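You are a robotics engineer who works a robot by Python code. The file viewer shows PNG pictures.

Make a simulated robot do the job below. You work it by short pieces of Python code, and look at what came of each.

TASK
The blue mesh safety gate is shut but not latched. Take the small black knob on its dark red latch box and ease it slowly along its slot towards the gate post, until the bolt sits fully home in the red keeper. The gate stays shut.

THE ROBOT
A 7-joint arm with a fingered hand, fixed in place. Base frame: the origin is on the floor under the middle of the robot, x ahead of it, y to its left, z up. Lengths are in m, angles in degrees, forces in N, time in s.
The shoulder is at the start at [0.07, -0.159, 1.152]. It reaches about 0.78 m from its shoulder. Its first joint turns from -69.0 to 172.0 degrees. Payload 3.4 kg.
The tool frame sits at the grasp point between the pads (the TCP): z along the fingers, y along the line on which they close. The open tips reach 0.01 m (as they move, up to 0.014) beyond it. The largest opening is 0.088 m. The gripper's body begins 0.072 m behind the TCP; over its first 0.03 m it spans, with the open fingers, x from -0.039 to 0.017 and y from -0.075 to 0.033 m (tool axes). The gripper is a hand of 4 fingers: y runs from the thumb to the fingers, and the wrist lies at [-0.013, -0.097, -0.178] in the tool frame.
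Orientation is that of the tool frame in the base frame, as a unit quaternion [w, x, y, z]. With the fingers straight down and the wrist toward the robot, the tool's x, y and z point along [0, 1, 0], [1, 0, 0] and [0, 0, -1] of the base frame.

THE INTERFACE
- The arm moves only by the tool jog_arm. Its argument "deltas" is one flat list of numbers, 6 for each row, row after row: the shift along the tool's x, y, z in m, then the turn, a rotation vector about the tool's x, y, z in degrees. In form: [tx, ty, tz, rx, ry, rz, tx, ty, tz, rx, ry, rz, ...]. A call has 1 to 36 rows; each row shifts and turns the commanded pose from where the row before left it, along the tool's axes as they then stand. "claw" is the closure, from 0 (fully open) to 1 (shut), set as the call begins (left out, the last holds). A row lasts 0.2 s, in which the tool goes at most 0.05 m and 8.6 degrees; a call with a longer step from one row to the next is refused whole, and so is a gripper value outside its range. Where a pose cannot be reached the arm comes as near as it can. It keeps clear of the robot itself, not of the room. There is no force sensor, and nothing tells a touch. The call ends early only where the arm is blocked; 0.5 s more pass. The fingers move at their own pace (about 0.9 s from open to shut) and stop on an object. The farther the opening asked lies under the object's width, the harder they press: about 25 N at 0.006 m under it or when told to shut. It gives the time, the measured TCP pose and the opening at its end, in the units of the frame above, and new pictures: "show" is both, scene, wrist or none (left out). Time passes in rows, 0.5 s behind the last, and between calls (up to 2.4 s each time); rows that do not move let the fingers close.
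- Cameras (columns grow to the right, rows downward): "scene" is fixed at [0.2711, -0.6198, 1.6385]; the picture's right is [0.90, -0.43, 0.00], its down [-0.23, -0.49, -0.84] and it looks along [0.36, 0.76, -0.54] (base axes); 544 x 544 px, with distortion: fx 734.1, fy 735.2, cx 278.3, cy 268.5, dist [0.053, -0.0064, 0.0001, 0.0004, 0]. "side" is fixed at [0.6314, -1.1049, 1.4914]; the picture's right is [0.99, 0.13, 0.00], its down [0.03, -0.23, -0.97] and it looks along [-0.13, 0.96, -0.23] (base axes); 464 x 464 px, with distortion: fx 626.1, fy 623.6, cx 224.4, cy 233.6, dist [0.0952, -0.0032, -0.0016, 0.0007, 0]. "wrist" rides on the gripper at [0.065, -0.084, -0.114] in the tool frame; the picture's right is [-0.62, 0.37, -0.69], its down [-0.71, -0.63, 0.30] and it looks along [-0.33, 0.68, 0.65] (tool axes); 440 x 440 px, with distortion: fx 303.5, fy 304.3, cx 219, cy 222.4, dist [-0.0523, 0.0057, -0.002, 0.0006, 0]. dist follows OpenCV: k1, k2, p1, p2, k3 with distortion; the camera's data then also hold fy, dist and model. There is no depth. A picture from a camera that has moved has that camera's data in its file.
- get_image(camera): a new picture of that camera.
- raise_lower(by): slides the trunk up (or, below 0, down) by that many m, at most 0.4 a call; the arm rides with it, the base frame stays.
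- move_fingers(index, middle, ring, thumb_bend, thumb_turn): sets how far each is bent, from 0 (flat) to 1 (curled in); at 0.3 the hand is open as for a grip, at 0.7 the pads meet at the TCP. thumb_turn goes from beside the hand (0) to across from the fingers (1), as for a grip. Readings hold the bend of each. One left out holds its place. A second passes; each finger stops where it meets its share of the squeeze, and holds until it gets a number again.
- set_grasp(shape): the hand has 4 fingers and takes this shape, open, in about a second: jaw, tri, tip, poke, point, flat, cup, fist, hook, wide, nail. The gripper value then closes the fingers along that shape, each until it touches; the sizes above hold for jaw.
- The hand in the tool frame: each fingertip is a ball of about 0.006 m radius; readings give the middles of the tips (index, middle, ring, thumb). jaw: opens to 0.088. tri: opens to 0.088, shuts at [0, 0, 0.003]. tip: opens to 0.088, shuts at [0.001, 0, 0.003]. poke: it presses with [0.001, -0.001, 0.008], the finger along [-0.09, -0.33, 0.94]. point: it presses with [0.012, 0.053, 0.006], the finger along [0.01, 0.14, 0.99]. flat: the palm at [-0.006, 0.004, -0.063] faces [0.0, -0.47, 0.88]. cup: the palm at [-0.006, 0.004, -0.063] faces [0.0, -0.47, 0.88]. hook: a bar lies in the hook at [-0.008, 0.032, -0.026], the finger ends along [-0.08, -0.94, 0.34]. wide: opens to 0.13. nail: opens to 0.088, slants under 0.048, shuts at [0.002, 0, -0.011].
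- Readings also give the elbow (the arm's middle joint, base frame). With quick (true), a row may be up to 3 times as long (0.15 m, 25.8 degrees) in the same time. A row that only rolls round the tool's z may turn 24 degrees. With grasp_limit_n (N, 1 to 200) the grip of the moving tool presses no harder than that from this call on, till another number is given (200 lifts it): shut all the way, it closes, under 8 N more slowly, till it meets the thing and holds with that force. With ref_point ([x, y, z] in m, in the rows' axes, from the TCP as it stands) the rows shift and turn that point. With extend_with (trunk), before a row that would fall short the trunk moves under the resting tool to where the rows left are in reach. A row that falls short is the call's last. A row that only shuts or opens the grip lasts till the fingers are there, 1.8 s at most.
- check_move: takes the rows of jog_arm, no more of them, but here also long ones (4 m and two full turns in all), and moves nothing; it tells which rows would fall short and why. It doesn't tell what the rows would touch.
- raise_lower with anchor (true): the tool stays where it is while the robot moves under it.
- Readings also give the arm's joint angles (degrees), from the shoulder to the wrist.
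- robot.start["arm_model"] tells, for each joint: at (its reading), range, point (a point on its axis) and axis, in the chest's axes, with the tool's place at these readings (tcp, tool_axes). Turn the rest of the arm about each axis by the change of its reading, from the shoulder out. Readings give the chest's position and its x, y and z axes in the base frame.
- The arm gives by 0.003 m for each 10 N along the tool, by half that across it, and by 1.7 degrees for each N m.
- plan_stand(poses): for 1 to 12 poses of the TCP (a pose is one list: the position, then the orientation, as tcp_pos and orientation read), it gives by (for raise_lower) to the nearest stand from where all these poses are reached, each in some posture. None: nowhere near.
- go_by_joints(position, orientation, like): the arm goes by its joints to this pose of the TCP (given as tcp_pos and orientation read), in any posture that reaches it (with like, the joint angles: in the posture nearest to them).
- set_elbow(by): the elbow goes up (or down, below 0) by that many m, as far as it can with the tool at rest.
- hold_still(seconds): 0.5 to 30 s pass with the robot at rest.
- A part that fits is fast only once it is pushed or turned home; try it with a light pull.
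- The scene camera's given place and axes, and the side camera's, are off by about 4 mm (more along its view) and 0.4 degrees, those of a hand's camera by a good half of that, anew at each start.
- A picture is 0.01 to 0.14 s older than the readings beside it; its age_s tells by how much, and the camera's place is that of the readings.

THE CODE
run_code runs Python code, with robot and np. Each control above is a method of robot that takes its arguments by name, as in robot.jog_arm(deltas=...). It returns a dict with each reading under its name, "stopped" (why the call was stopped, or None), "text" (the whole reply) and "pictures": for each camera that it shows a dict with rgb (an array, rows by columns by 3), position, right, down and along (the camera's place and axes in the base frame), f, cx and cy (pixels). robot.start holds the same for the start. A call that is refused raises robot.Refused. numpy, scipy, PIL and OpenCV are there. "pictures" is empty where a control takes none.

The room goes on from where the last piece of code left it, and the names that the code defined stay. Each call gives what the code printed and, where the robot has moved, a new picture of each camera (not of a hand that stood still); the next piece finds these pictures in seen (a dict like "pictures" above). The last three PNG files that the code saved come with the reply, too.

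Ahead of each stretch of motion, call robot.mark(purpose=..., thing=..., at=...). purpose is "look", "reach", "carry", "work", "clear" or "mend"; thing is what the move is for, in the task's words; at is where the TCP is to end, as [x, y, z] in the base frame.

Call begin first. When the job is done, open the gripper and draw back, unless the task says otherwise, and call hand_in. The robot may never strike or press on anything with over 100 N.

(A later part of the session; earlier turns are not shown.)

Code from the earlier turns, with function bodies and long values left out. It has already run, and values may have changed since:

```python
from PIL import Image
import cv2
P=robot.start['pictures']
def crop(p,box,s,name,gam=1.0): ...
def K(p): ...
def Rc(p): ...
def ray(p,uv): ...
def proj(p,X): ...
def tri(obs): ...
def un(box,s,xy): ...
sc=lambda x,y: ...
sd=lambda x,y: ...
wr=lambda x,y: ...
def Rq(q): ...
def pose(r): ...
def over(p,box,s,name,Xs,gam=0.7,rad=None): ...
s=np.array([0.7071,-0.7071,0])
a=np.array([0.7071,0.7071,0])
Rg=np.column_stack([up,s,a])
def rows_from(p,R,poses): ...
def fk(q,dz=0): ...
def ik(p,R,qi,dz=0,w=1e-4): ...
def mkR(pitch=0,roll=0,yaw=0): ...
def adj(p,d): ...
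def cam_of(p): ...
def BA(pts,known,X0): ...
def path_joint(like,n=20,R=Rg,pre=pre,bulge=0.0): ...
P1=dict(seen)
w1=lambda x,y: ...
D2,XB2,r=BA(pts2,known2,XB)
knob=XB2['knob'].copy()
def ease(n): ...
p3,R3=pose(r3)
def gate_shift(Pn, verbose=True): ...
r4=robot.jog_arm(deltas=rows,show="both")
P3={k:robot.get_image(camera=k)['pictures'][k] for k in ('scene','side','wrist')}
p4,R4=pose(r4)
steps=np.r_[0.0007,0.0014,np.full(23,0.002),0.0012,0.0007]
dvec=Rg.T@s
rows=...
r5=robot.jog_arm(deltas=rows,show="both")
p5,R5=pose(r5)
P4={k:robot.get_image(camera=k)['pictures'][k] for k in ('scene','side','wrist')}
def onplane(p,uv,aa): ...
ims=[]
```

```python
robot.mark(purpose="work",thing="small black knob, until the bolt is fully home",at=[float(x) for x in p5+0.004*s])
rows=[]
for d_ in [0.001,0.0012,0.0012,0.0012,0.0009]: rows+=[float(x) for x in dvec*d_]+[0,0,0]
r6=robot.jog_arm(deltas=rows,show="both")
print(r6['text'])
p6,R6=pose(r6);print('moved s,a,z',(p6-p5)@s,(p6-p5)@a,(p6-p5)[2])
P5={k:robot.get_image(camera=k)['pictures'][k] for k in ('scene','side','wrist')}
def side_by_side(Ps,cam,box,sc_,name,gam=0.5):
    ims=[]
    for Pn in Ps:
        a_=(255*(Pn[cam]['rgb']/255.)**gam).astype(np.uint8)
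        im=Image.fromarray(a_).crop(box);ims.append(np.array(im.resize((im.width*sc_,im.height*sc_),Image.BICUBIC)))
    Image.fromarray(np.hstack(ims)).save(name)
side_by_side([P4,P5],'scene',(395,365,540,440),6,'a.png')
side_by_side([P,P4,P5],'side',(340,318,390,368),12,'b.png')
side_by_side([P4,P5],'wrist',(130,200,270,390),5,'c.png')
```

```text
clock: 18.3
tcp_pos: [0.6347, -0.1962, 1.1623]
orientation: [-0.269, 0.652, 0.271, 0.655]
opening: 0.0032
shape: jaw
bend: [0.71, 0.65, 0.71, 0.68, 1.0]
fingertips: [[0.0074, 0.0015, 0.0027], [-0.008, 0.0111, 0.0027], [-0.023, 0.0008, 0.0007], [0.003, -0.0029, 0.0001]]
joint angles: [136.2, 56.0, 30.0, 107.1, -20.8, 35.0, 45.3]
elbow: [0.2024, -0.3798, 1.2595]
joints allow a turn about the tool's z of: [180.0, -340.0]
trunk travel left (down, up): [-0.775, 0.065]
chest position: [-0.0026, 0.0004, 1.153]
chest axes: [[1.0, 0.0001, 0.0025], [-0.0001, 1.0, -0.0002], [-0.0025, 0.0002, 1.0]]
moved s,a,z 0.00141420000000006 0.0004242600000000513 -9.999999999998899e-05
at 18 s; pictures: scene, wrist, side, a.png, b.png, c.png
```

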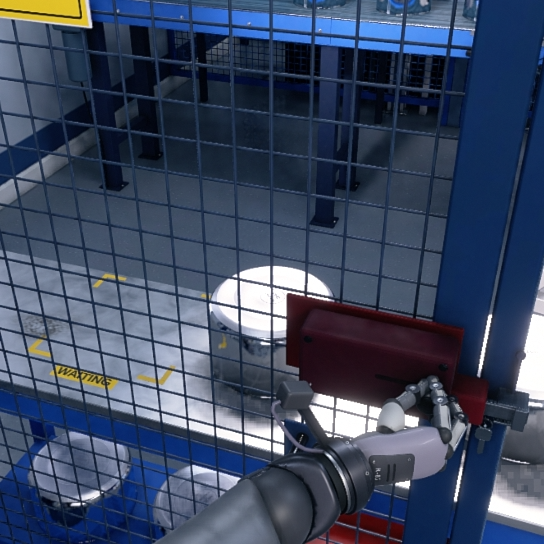

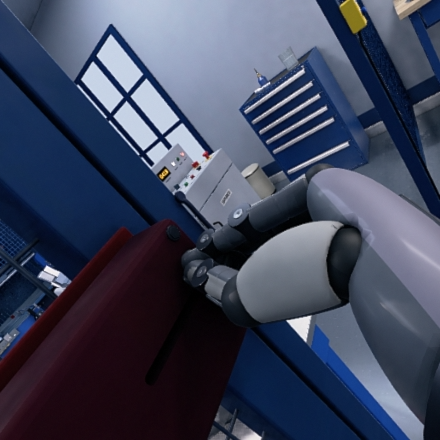

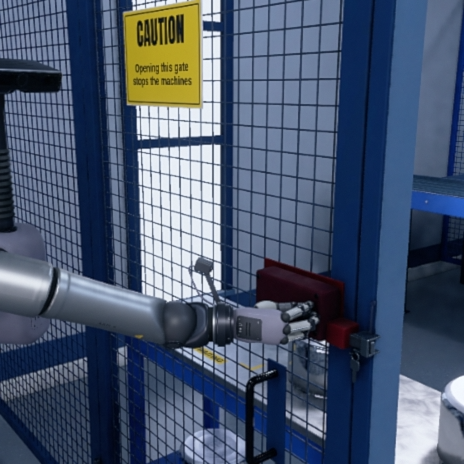

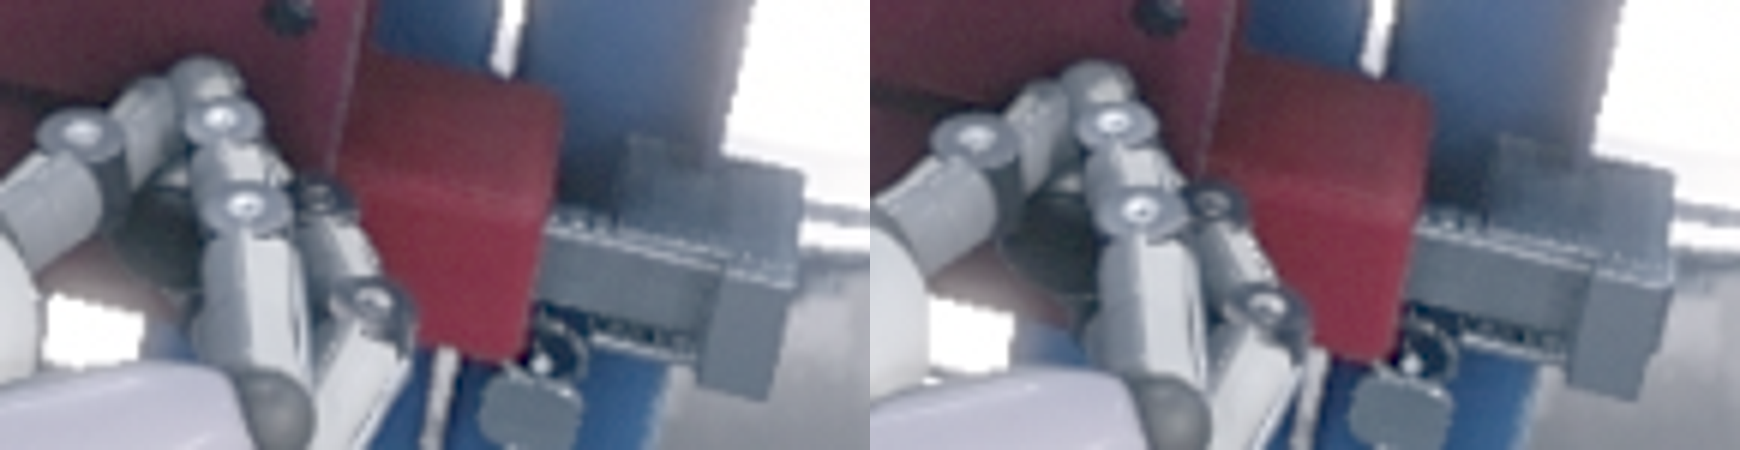

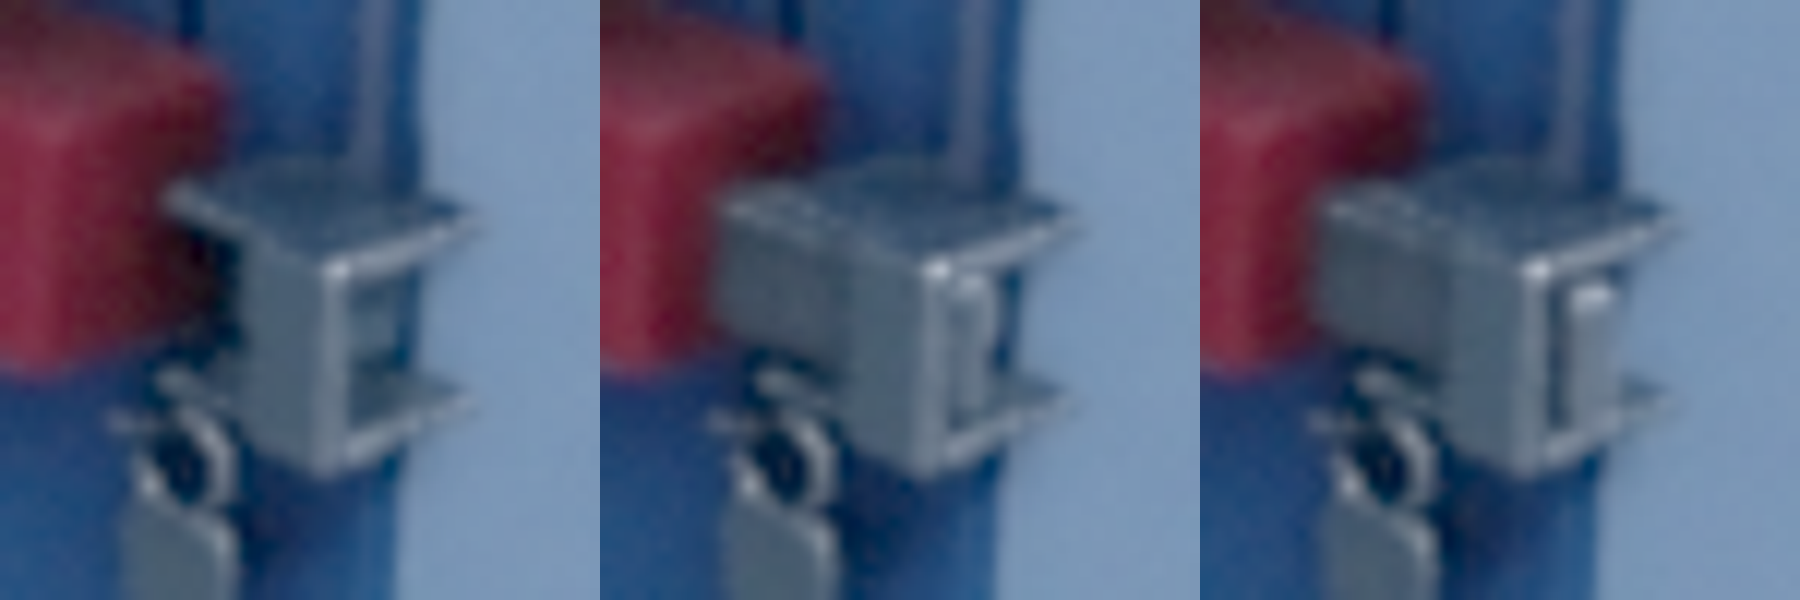

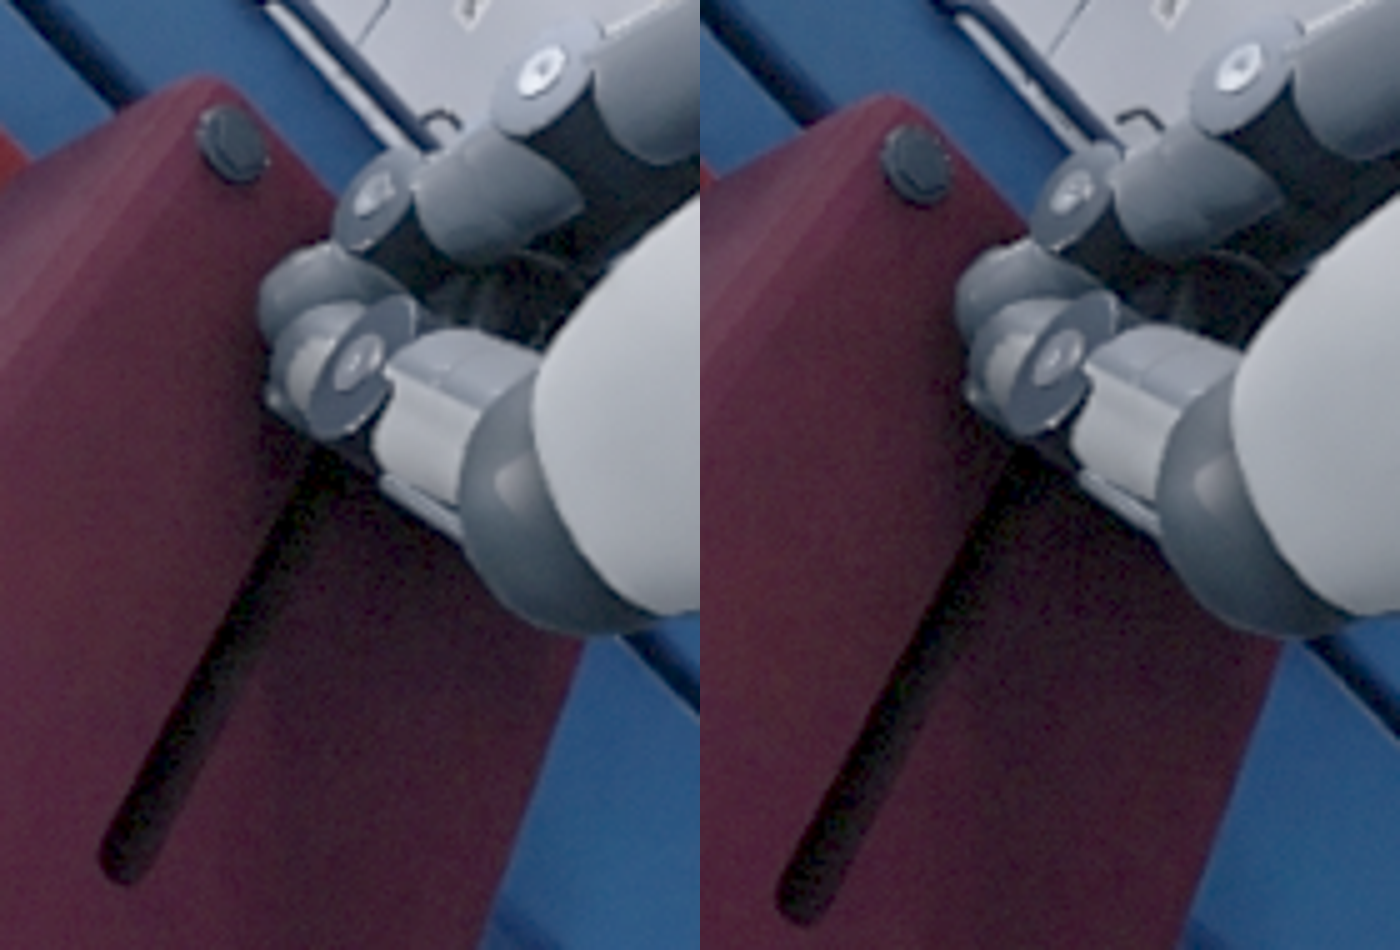

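```python
def track(Pa,Pb,cam,uv,h=6,S=8,k=8):
    g0=cv2.resize(Pa[cam]['rgb'].astype(np.float32),None,fx=k,fy=k,interpolation=cv2.INTER_CUBIC)
    g1=cv2.resize(Pb[cam]['rgb'].astype(np.float32),None,fx=k,fy=k,interpolation=cv2.INTER_CUBIC)
    U=np.round((np.array(uv)+.5)*k).astype(int);H=h*k;S*=k
    m=cv2.matchTemplate(g1[U[1]-H-S:U[1]+H+S,U[0]-H-S:U[0]+H+S],g0[U[1]-H:U[1]+H,U[0]-H:U[0]+H],cv2.TM_CCOEFF_NORMED)
    _,mx,_,loc=cv2.minMaxLoc(m);return (np.array(loc)-S)/k,round(mx,2)
c=adj(P['scene'],D2[0]);print('px per mm',(proj(c,knob+0.054*s)-proj(c,knob+0.053*s))[0])
for n,uv in (('thumb',(408,387)),('knob',(419,406)),('hand',(392,468))): print(n,track(P4,P5,'scene',uv))
A5=adj(P5['scene'],D2[0])
ims=[]
for Pn,tr,box in ((P,0,(352,365,402,410)),(P5,0.0533,(403,375,453,420))):
    over(adj(Pn['scene'],D2[0]),box,14,'t.png',[knob+tr*s],gam=0.4,rad=0.0113);ims.append(np.array(Image.open('t.png')))
Image.fromarray(np.hstack(ims)).save('a.png')
```

```text
px per mm [1.0509 0.2467]
thumb (array([4.   , 0.875]), 0.99)
knob (array([3.75, 1.25]), 0.97)
hand (array([4.5, 1. ]), 0.98)
at 18 s; pictures: t.png, a.png
```

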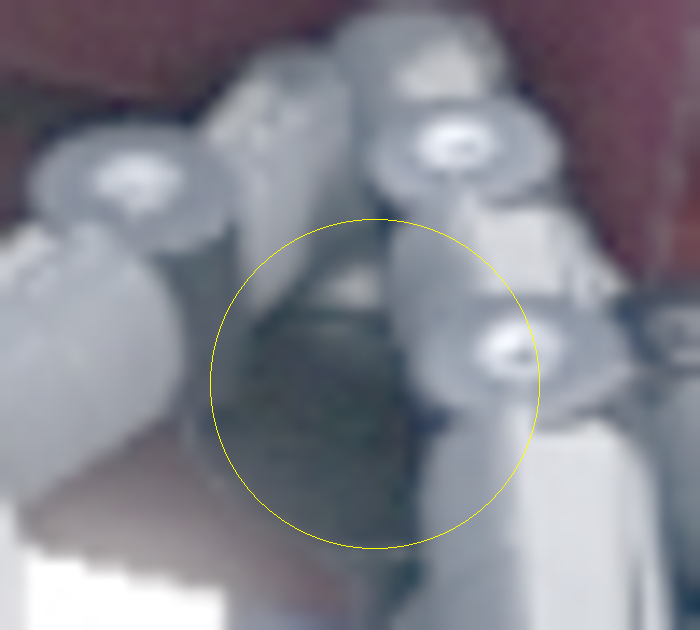

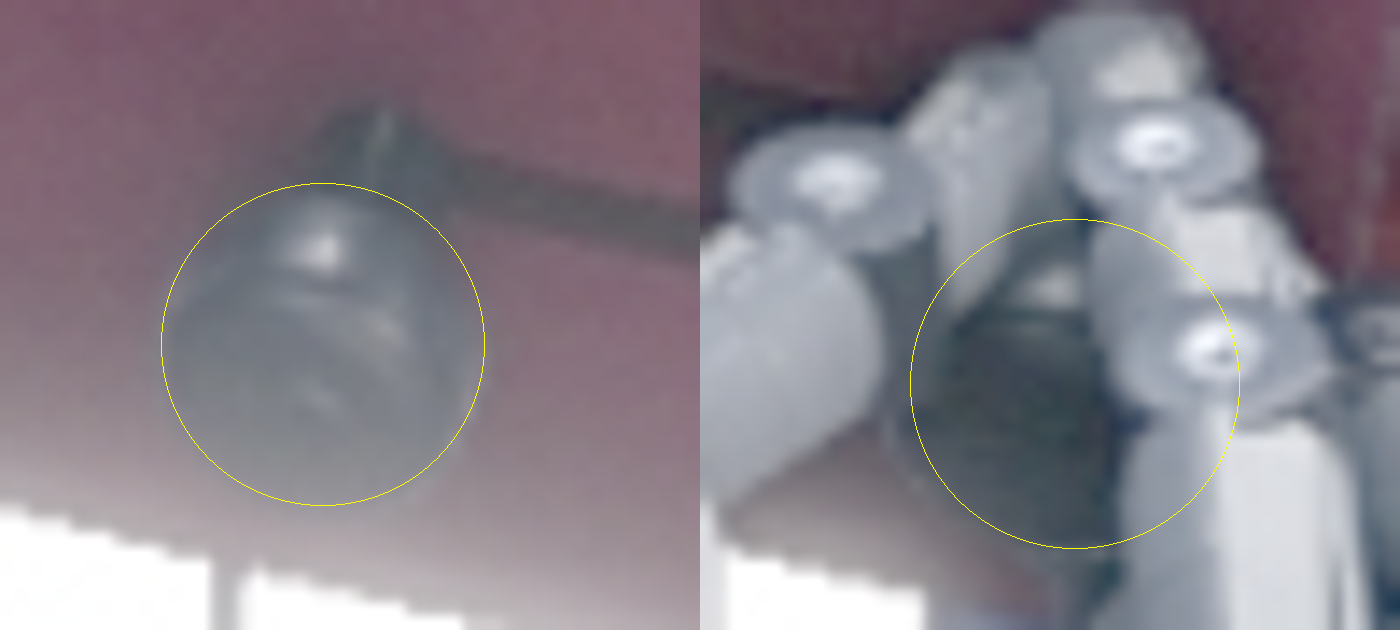

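```python
rows=[]
for d_ in [0.001,0.001]: rows+=[float(x) for x in dvec*d_]+[0,0,0]
r7=robot.jog_arm(deltas=rows,show="both")
print(r7['text'])
P6={k:robot.get_image(camera=k)['pictures'][k] for k in ('scene','side','wrist')}
for n,uv in (('thumb',(412,388)),('knob',(422,408)),('hand',(396,469))): print(n,track(P5,P6,'scene',uv))
side_by_side([P5,P6],'scene',(395,365,540,440),6,'a.png')
side_by_side([P4,P5,P6],'side',(340,318,390,368),12,'b.png')
```

```text
clock: 18.8
tcp_pos: [0.635, -0.1964, 1.1623]
orientation: [-0.269, 0.652, 0.272, 0.655]
opening: 0.0033
shape: jaw
bend: [0.71, 0.66, 0.71, 0.68, 1.0]
fingertips: [[0.0074, 0.0015, 0.0027], [-0.008, 0.0111, 0.0027], [-0.023, 0.0008, 0.0007], [0.003, -0.0029, 0.0001]]
joint angles: [135.9, 56.0, 30.2, 106.8, -21.1, 34.9, 45.5]
elbow: [0.205, -0.384, 1.2573]
joints allow a turn about the tool's z of: [180.0, -340.0]
trunk travel left (down, up): [-0.775, 0.065]
chest position: [-0.0033, 0.0013, 1.1544]
chest axes: [[1.0, 0.0002, 0.003], [-0.0002, 1.0, -0.0006], [-0.003, 0.0006, 1.0]]
thumb (array([0.25, 0.  ]), 0.99)
knob (array([0.   , 0.125]), 0.99)
hand (array([0.5  , 0.125]), 0.98)
at 19 s; pictures: scene, wrist, side, a.png, b.png
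```

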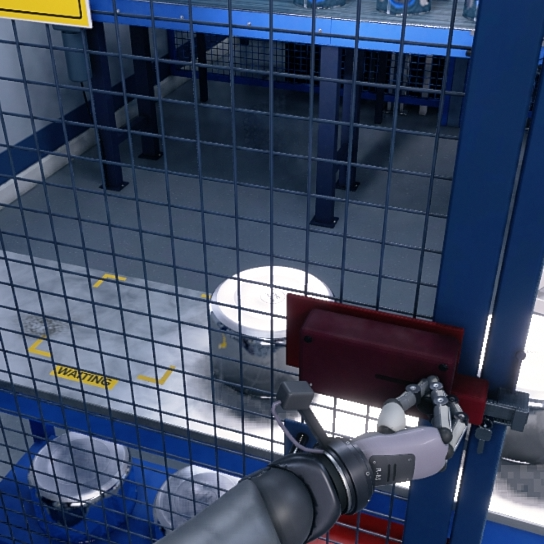

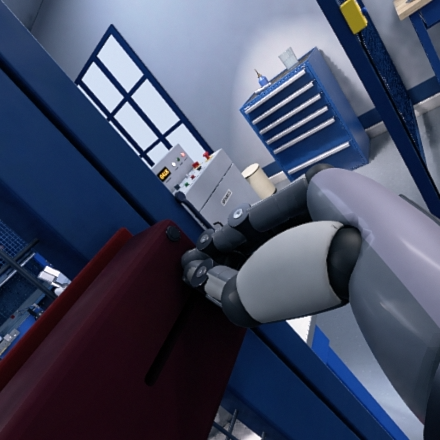

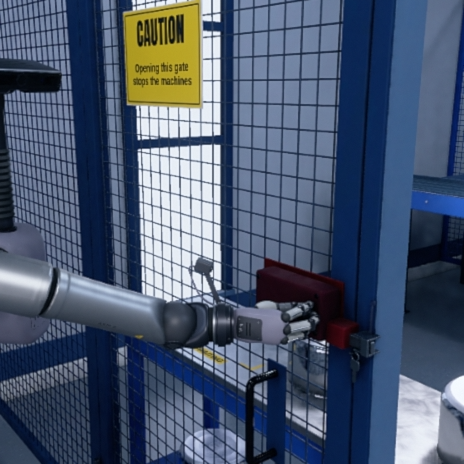

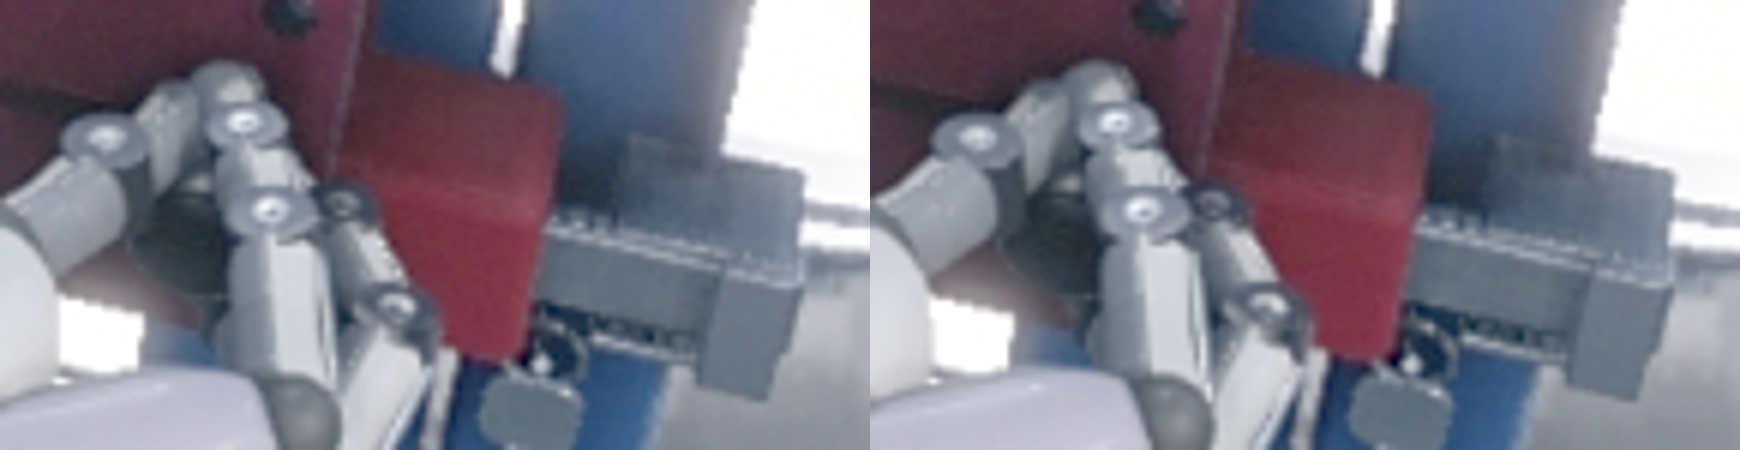

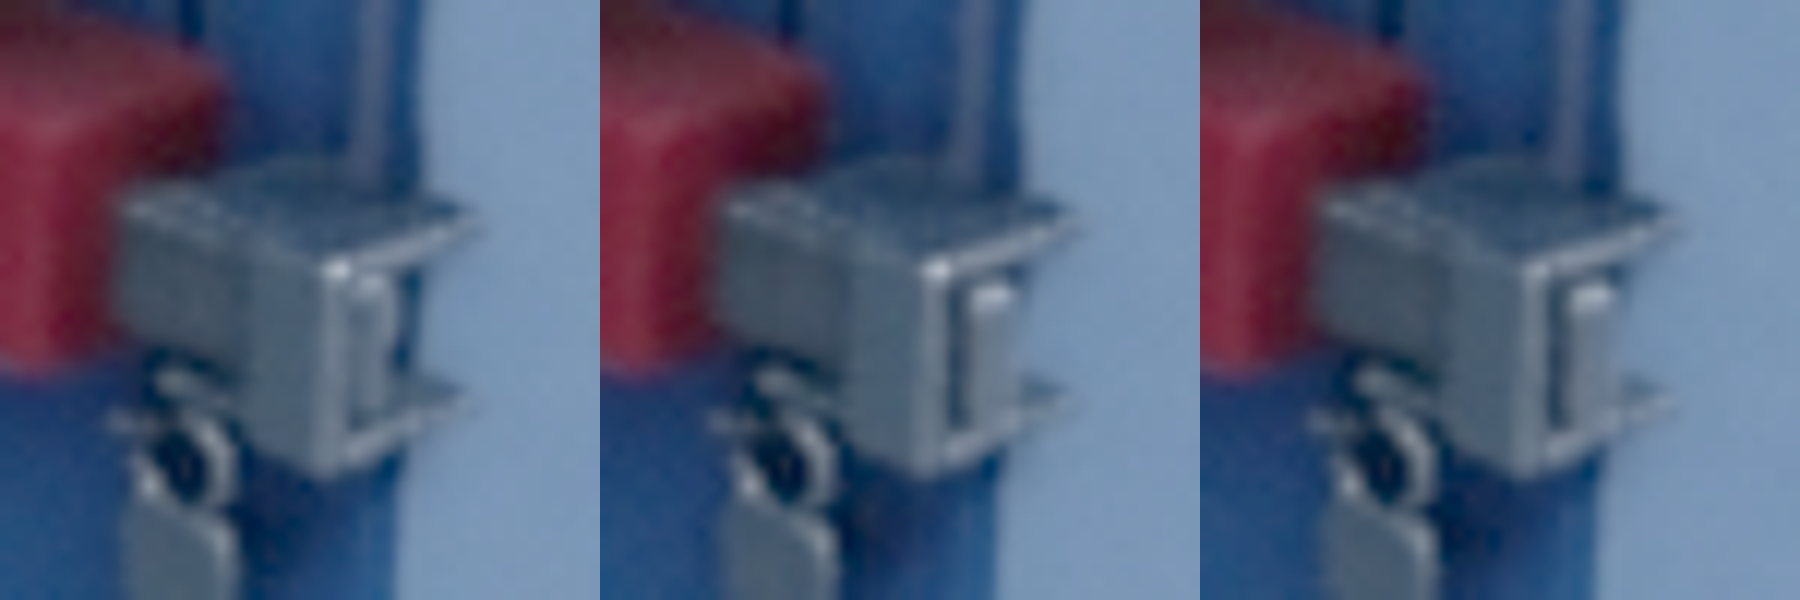

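```python
p7,R7=pose(r7)
seq=[(-0.002,-0.0005),(-0.002,-0.0015),(0,-0.002),(0,-0.004),(0,-0.009),(0,-0.015),(0,-0.019),(0,-0.018),(0,-0.013),(0,-0.006)]
rows=[]
for ds,da in seq: rows+=[0,ds,da,0,0,0]
ck=robot.check_move(deltas=rows)['text'];print(ck)
if ck.startswith('every row'):
    robot.mark(purpose="clear",thing="small black knob",at=[float(x) for x in p7-0.088*a])
    r8=robot.jog_arm(deltas=rows,claw=0.0,show="both")
    print(r8['text'])
    P7={k:robot.get_image(camera=k)['pictures'][k] for k in ('scene','side','wrist')}
    gate_shift(P7)
    over(adj(P7['scene'],D2[0]),(364,320,544,470),6,'a.png',[knob+0.052*s],gam=0.6,rad=0.0113)
    side_by_side([P6,P7],'side',(300,295,390,368),9,'b.png')
    crop(P7['wrist'],(40,190,250,400),5,'c.png',0.5)
```

```text
every row is in reach
fingertips at the last pose, as now bent (base frame): [[0.58, -0.26, 1.164], [0.586, -0.267, 1.149], [0.578, -0.261, 1.134], [0.574, -0.259, 1.16]]
clock: 21.4
tcp_pos: [0.5754, -0.2611, 1.1555]
orientation: [-0.273, 0.652, 0.27, 0.654]
opening: 0.0878
shape: jaw
bend: [0.3, 0.3, 0.3, 0.3, 0.97]
fingertips: [[0.005, 0.0486, 0.0024], [-0.0083, 0.0504, 0.0039], [-0.0226, 0.0501, 0.0014], [-0.0002, -0.0501, 0.0009]]
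joint angles: [157.8, 79.7, 14.9, 116.7, -21.2, 24.1, 28.5]
elbow: [0.1189, -0.4323, 1.197]
joints allow a turn about the tool's z of: [20.0, -300.0]
trunk travel left (down, up): [-0.775, 0.065]
chest position: [0.0009, -0.0018, 1.1546]
chest axes: [[1.0, 0.0, -0.0003], [0.0, 1.0, 0.0017], [0.0003, -0.0017, 1.0]]
scene TR out by 0.0008 score 0.95 [-0.25  0.5 ]
scene BR out by 0.0008 score 0.56 [-0.25  0.5 ]
scene plateTR out by 0.0000 score 1.00 [0. 0.]
scene TL out by 0.0003 score 0.97 [0.   0.25]
side TR out by 0.0006 score 0.94 [-0.25  0.25]
side BR out by 0.0003 score 0.93 [-0.25 -0.25]
side plateTR out by 0.0007 score 1.00 [-0.25  0.25]
at 21 s; pictures: scene, wrist, side, a.png, b.png, c.png
```

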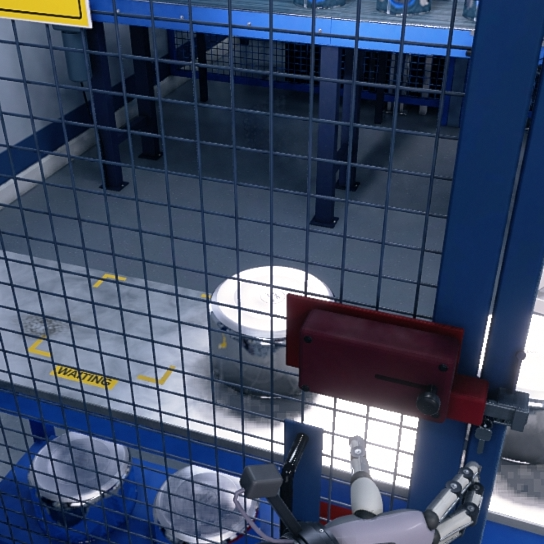

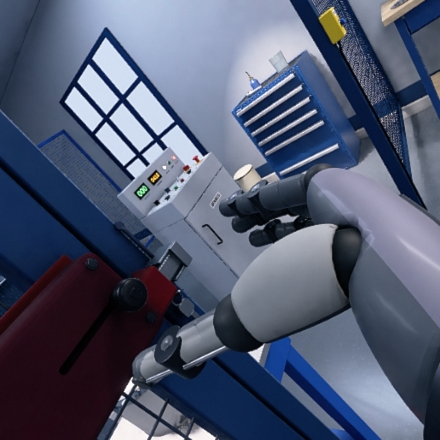

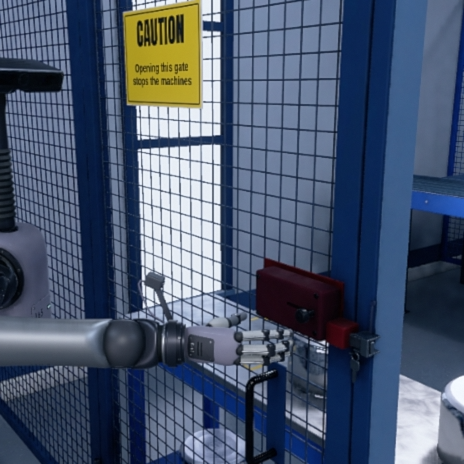

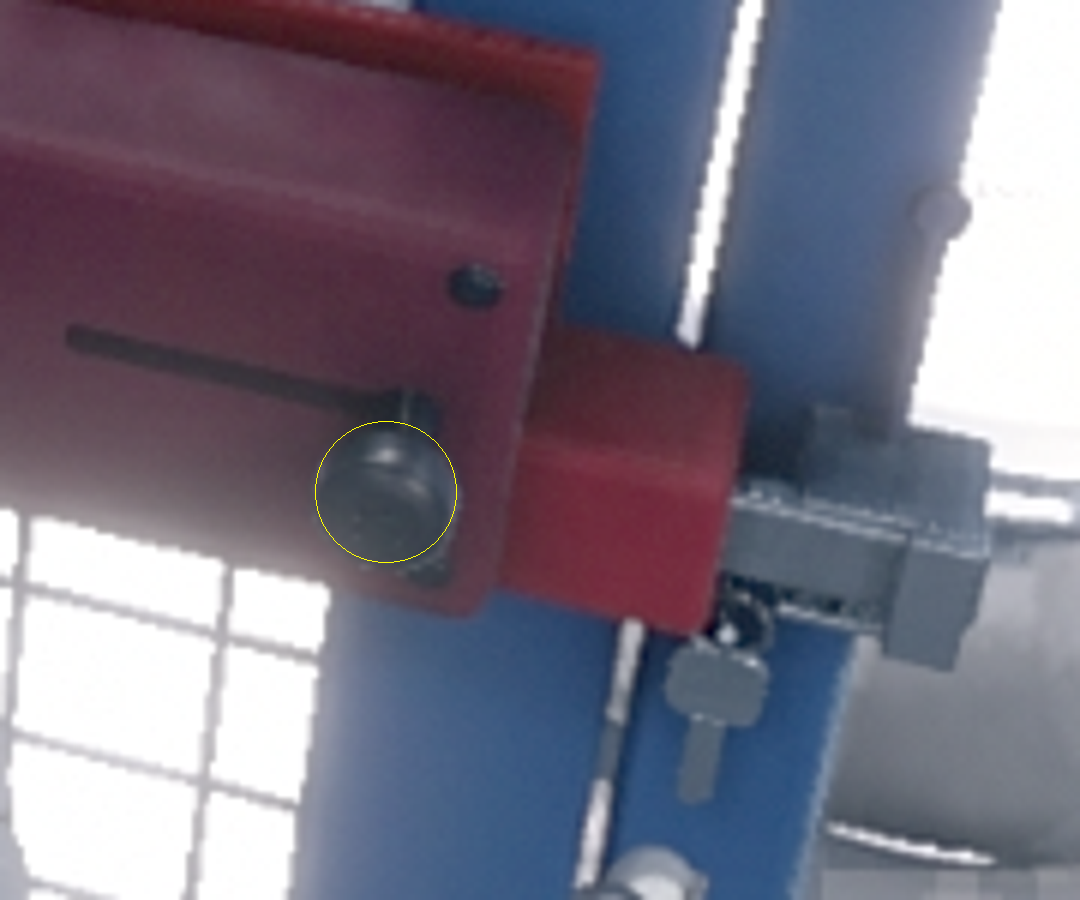

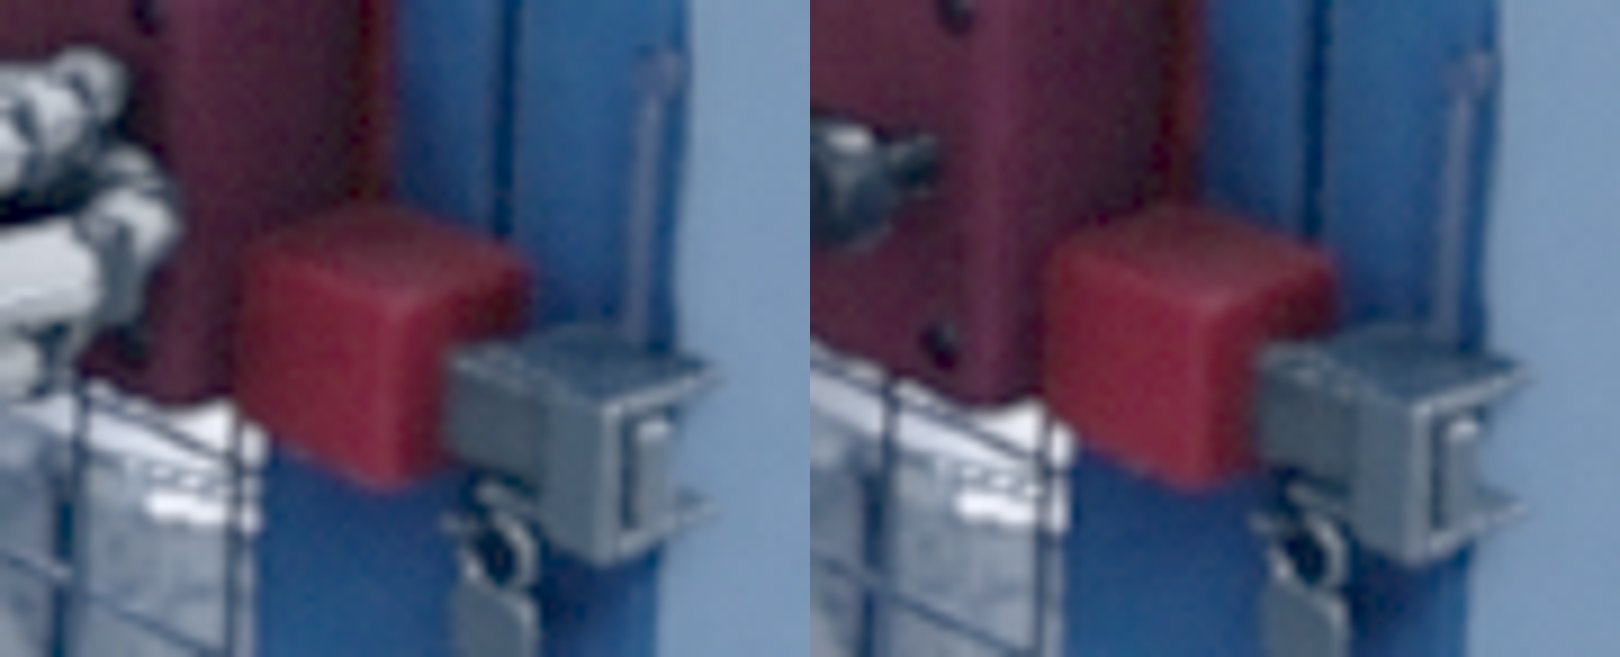

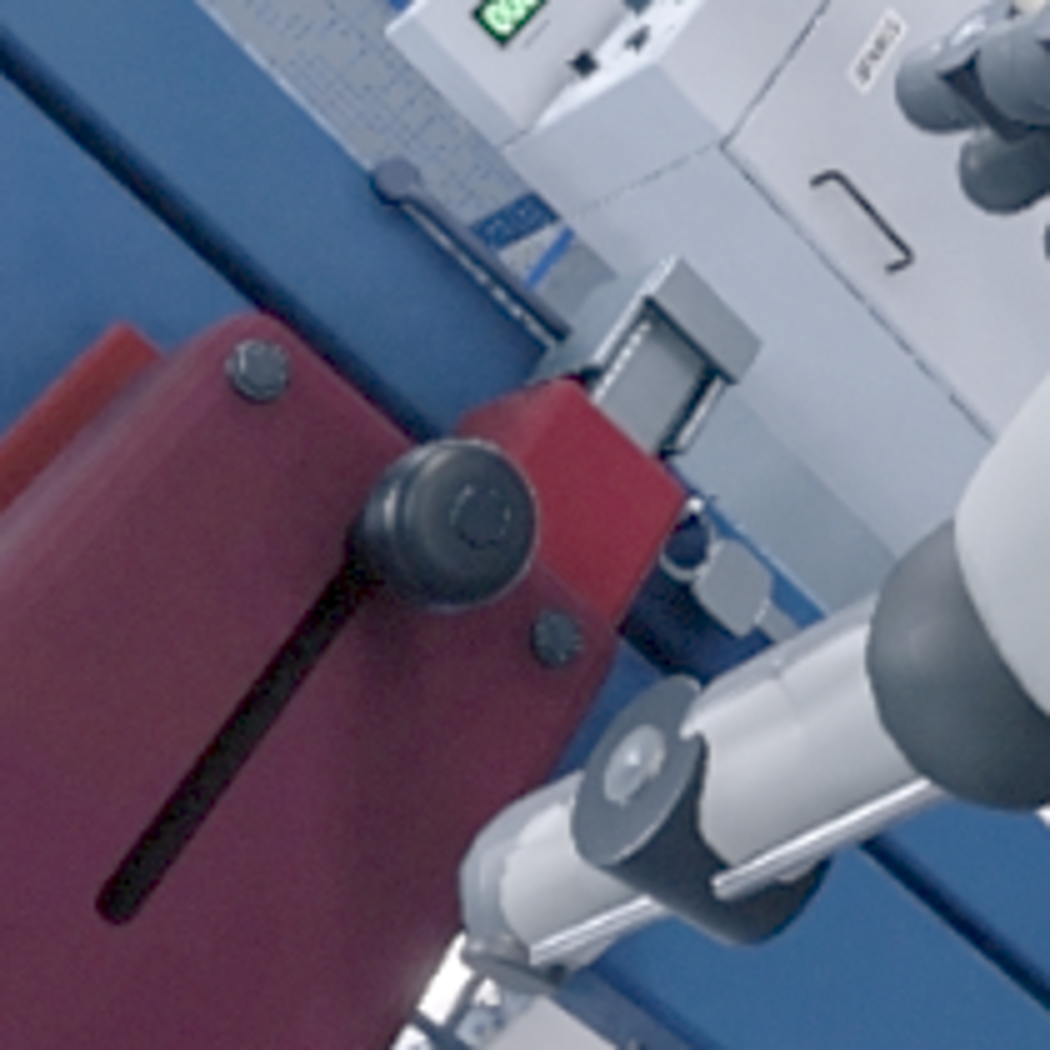

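Request:
hand_in()

```text
Handed in.
```

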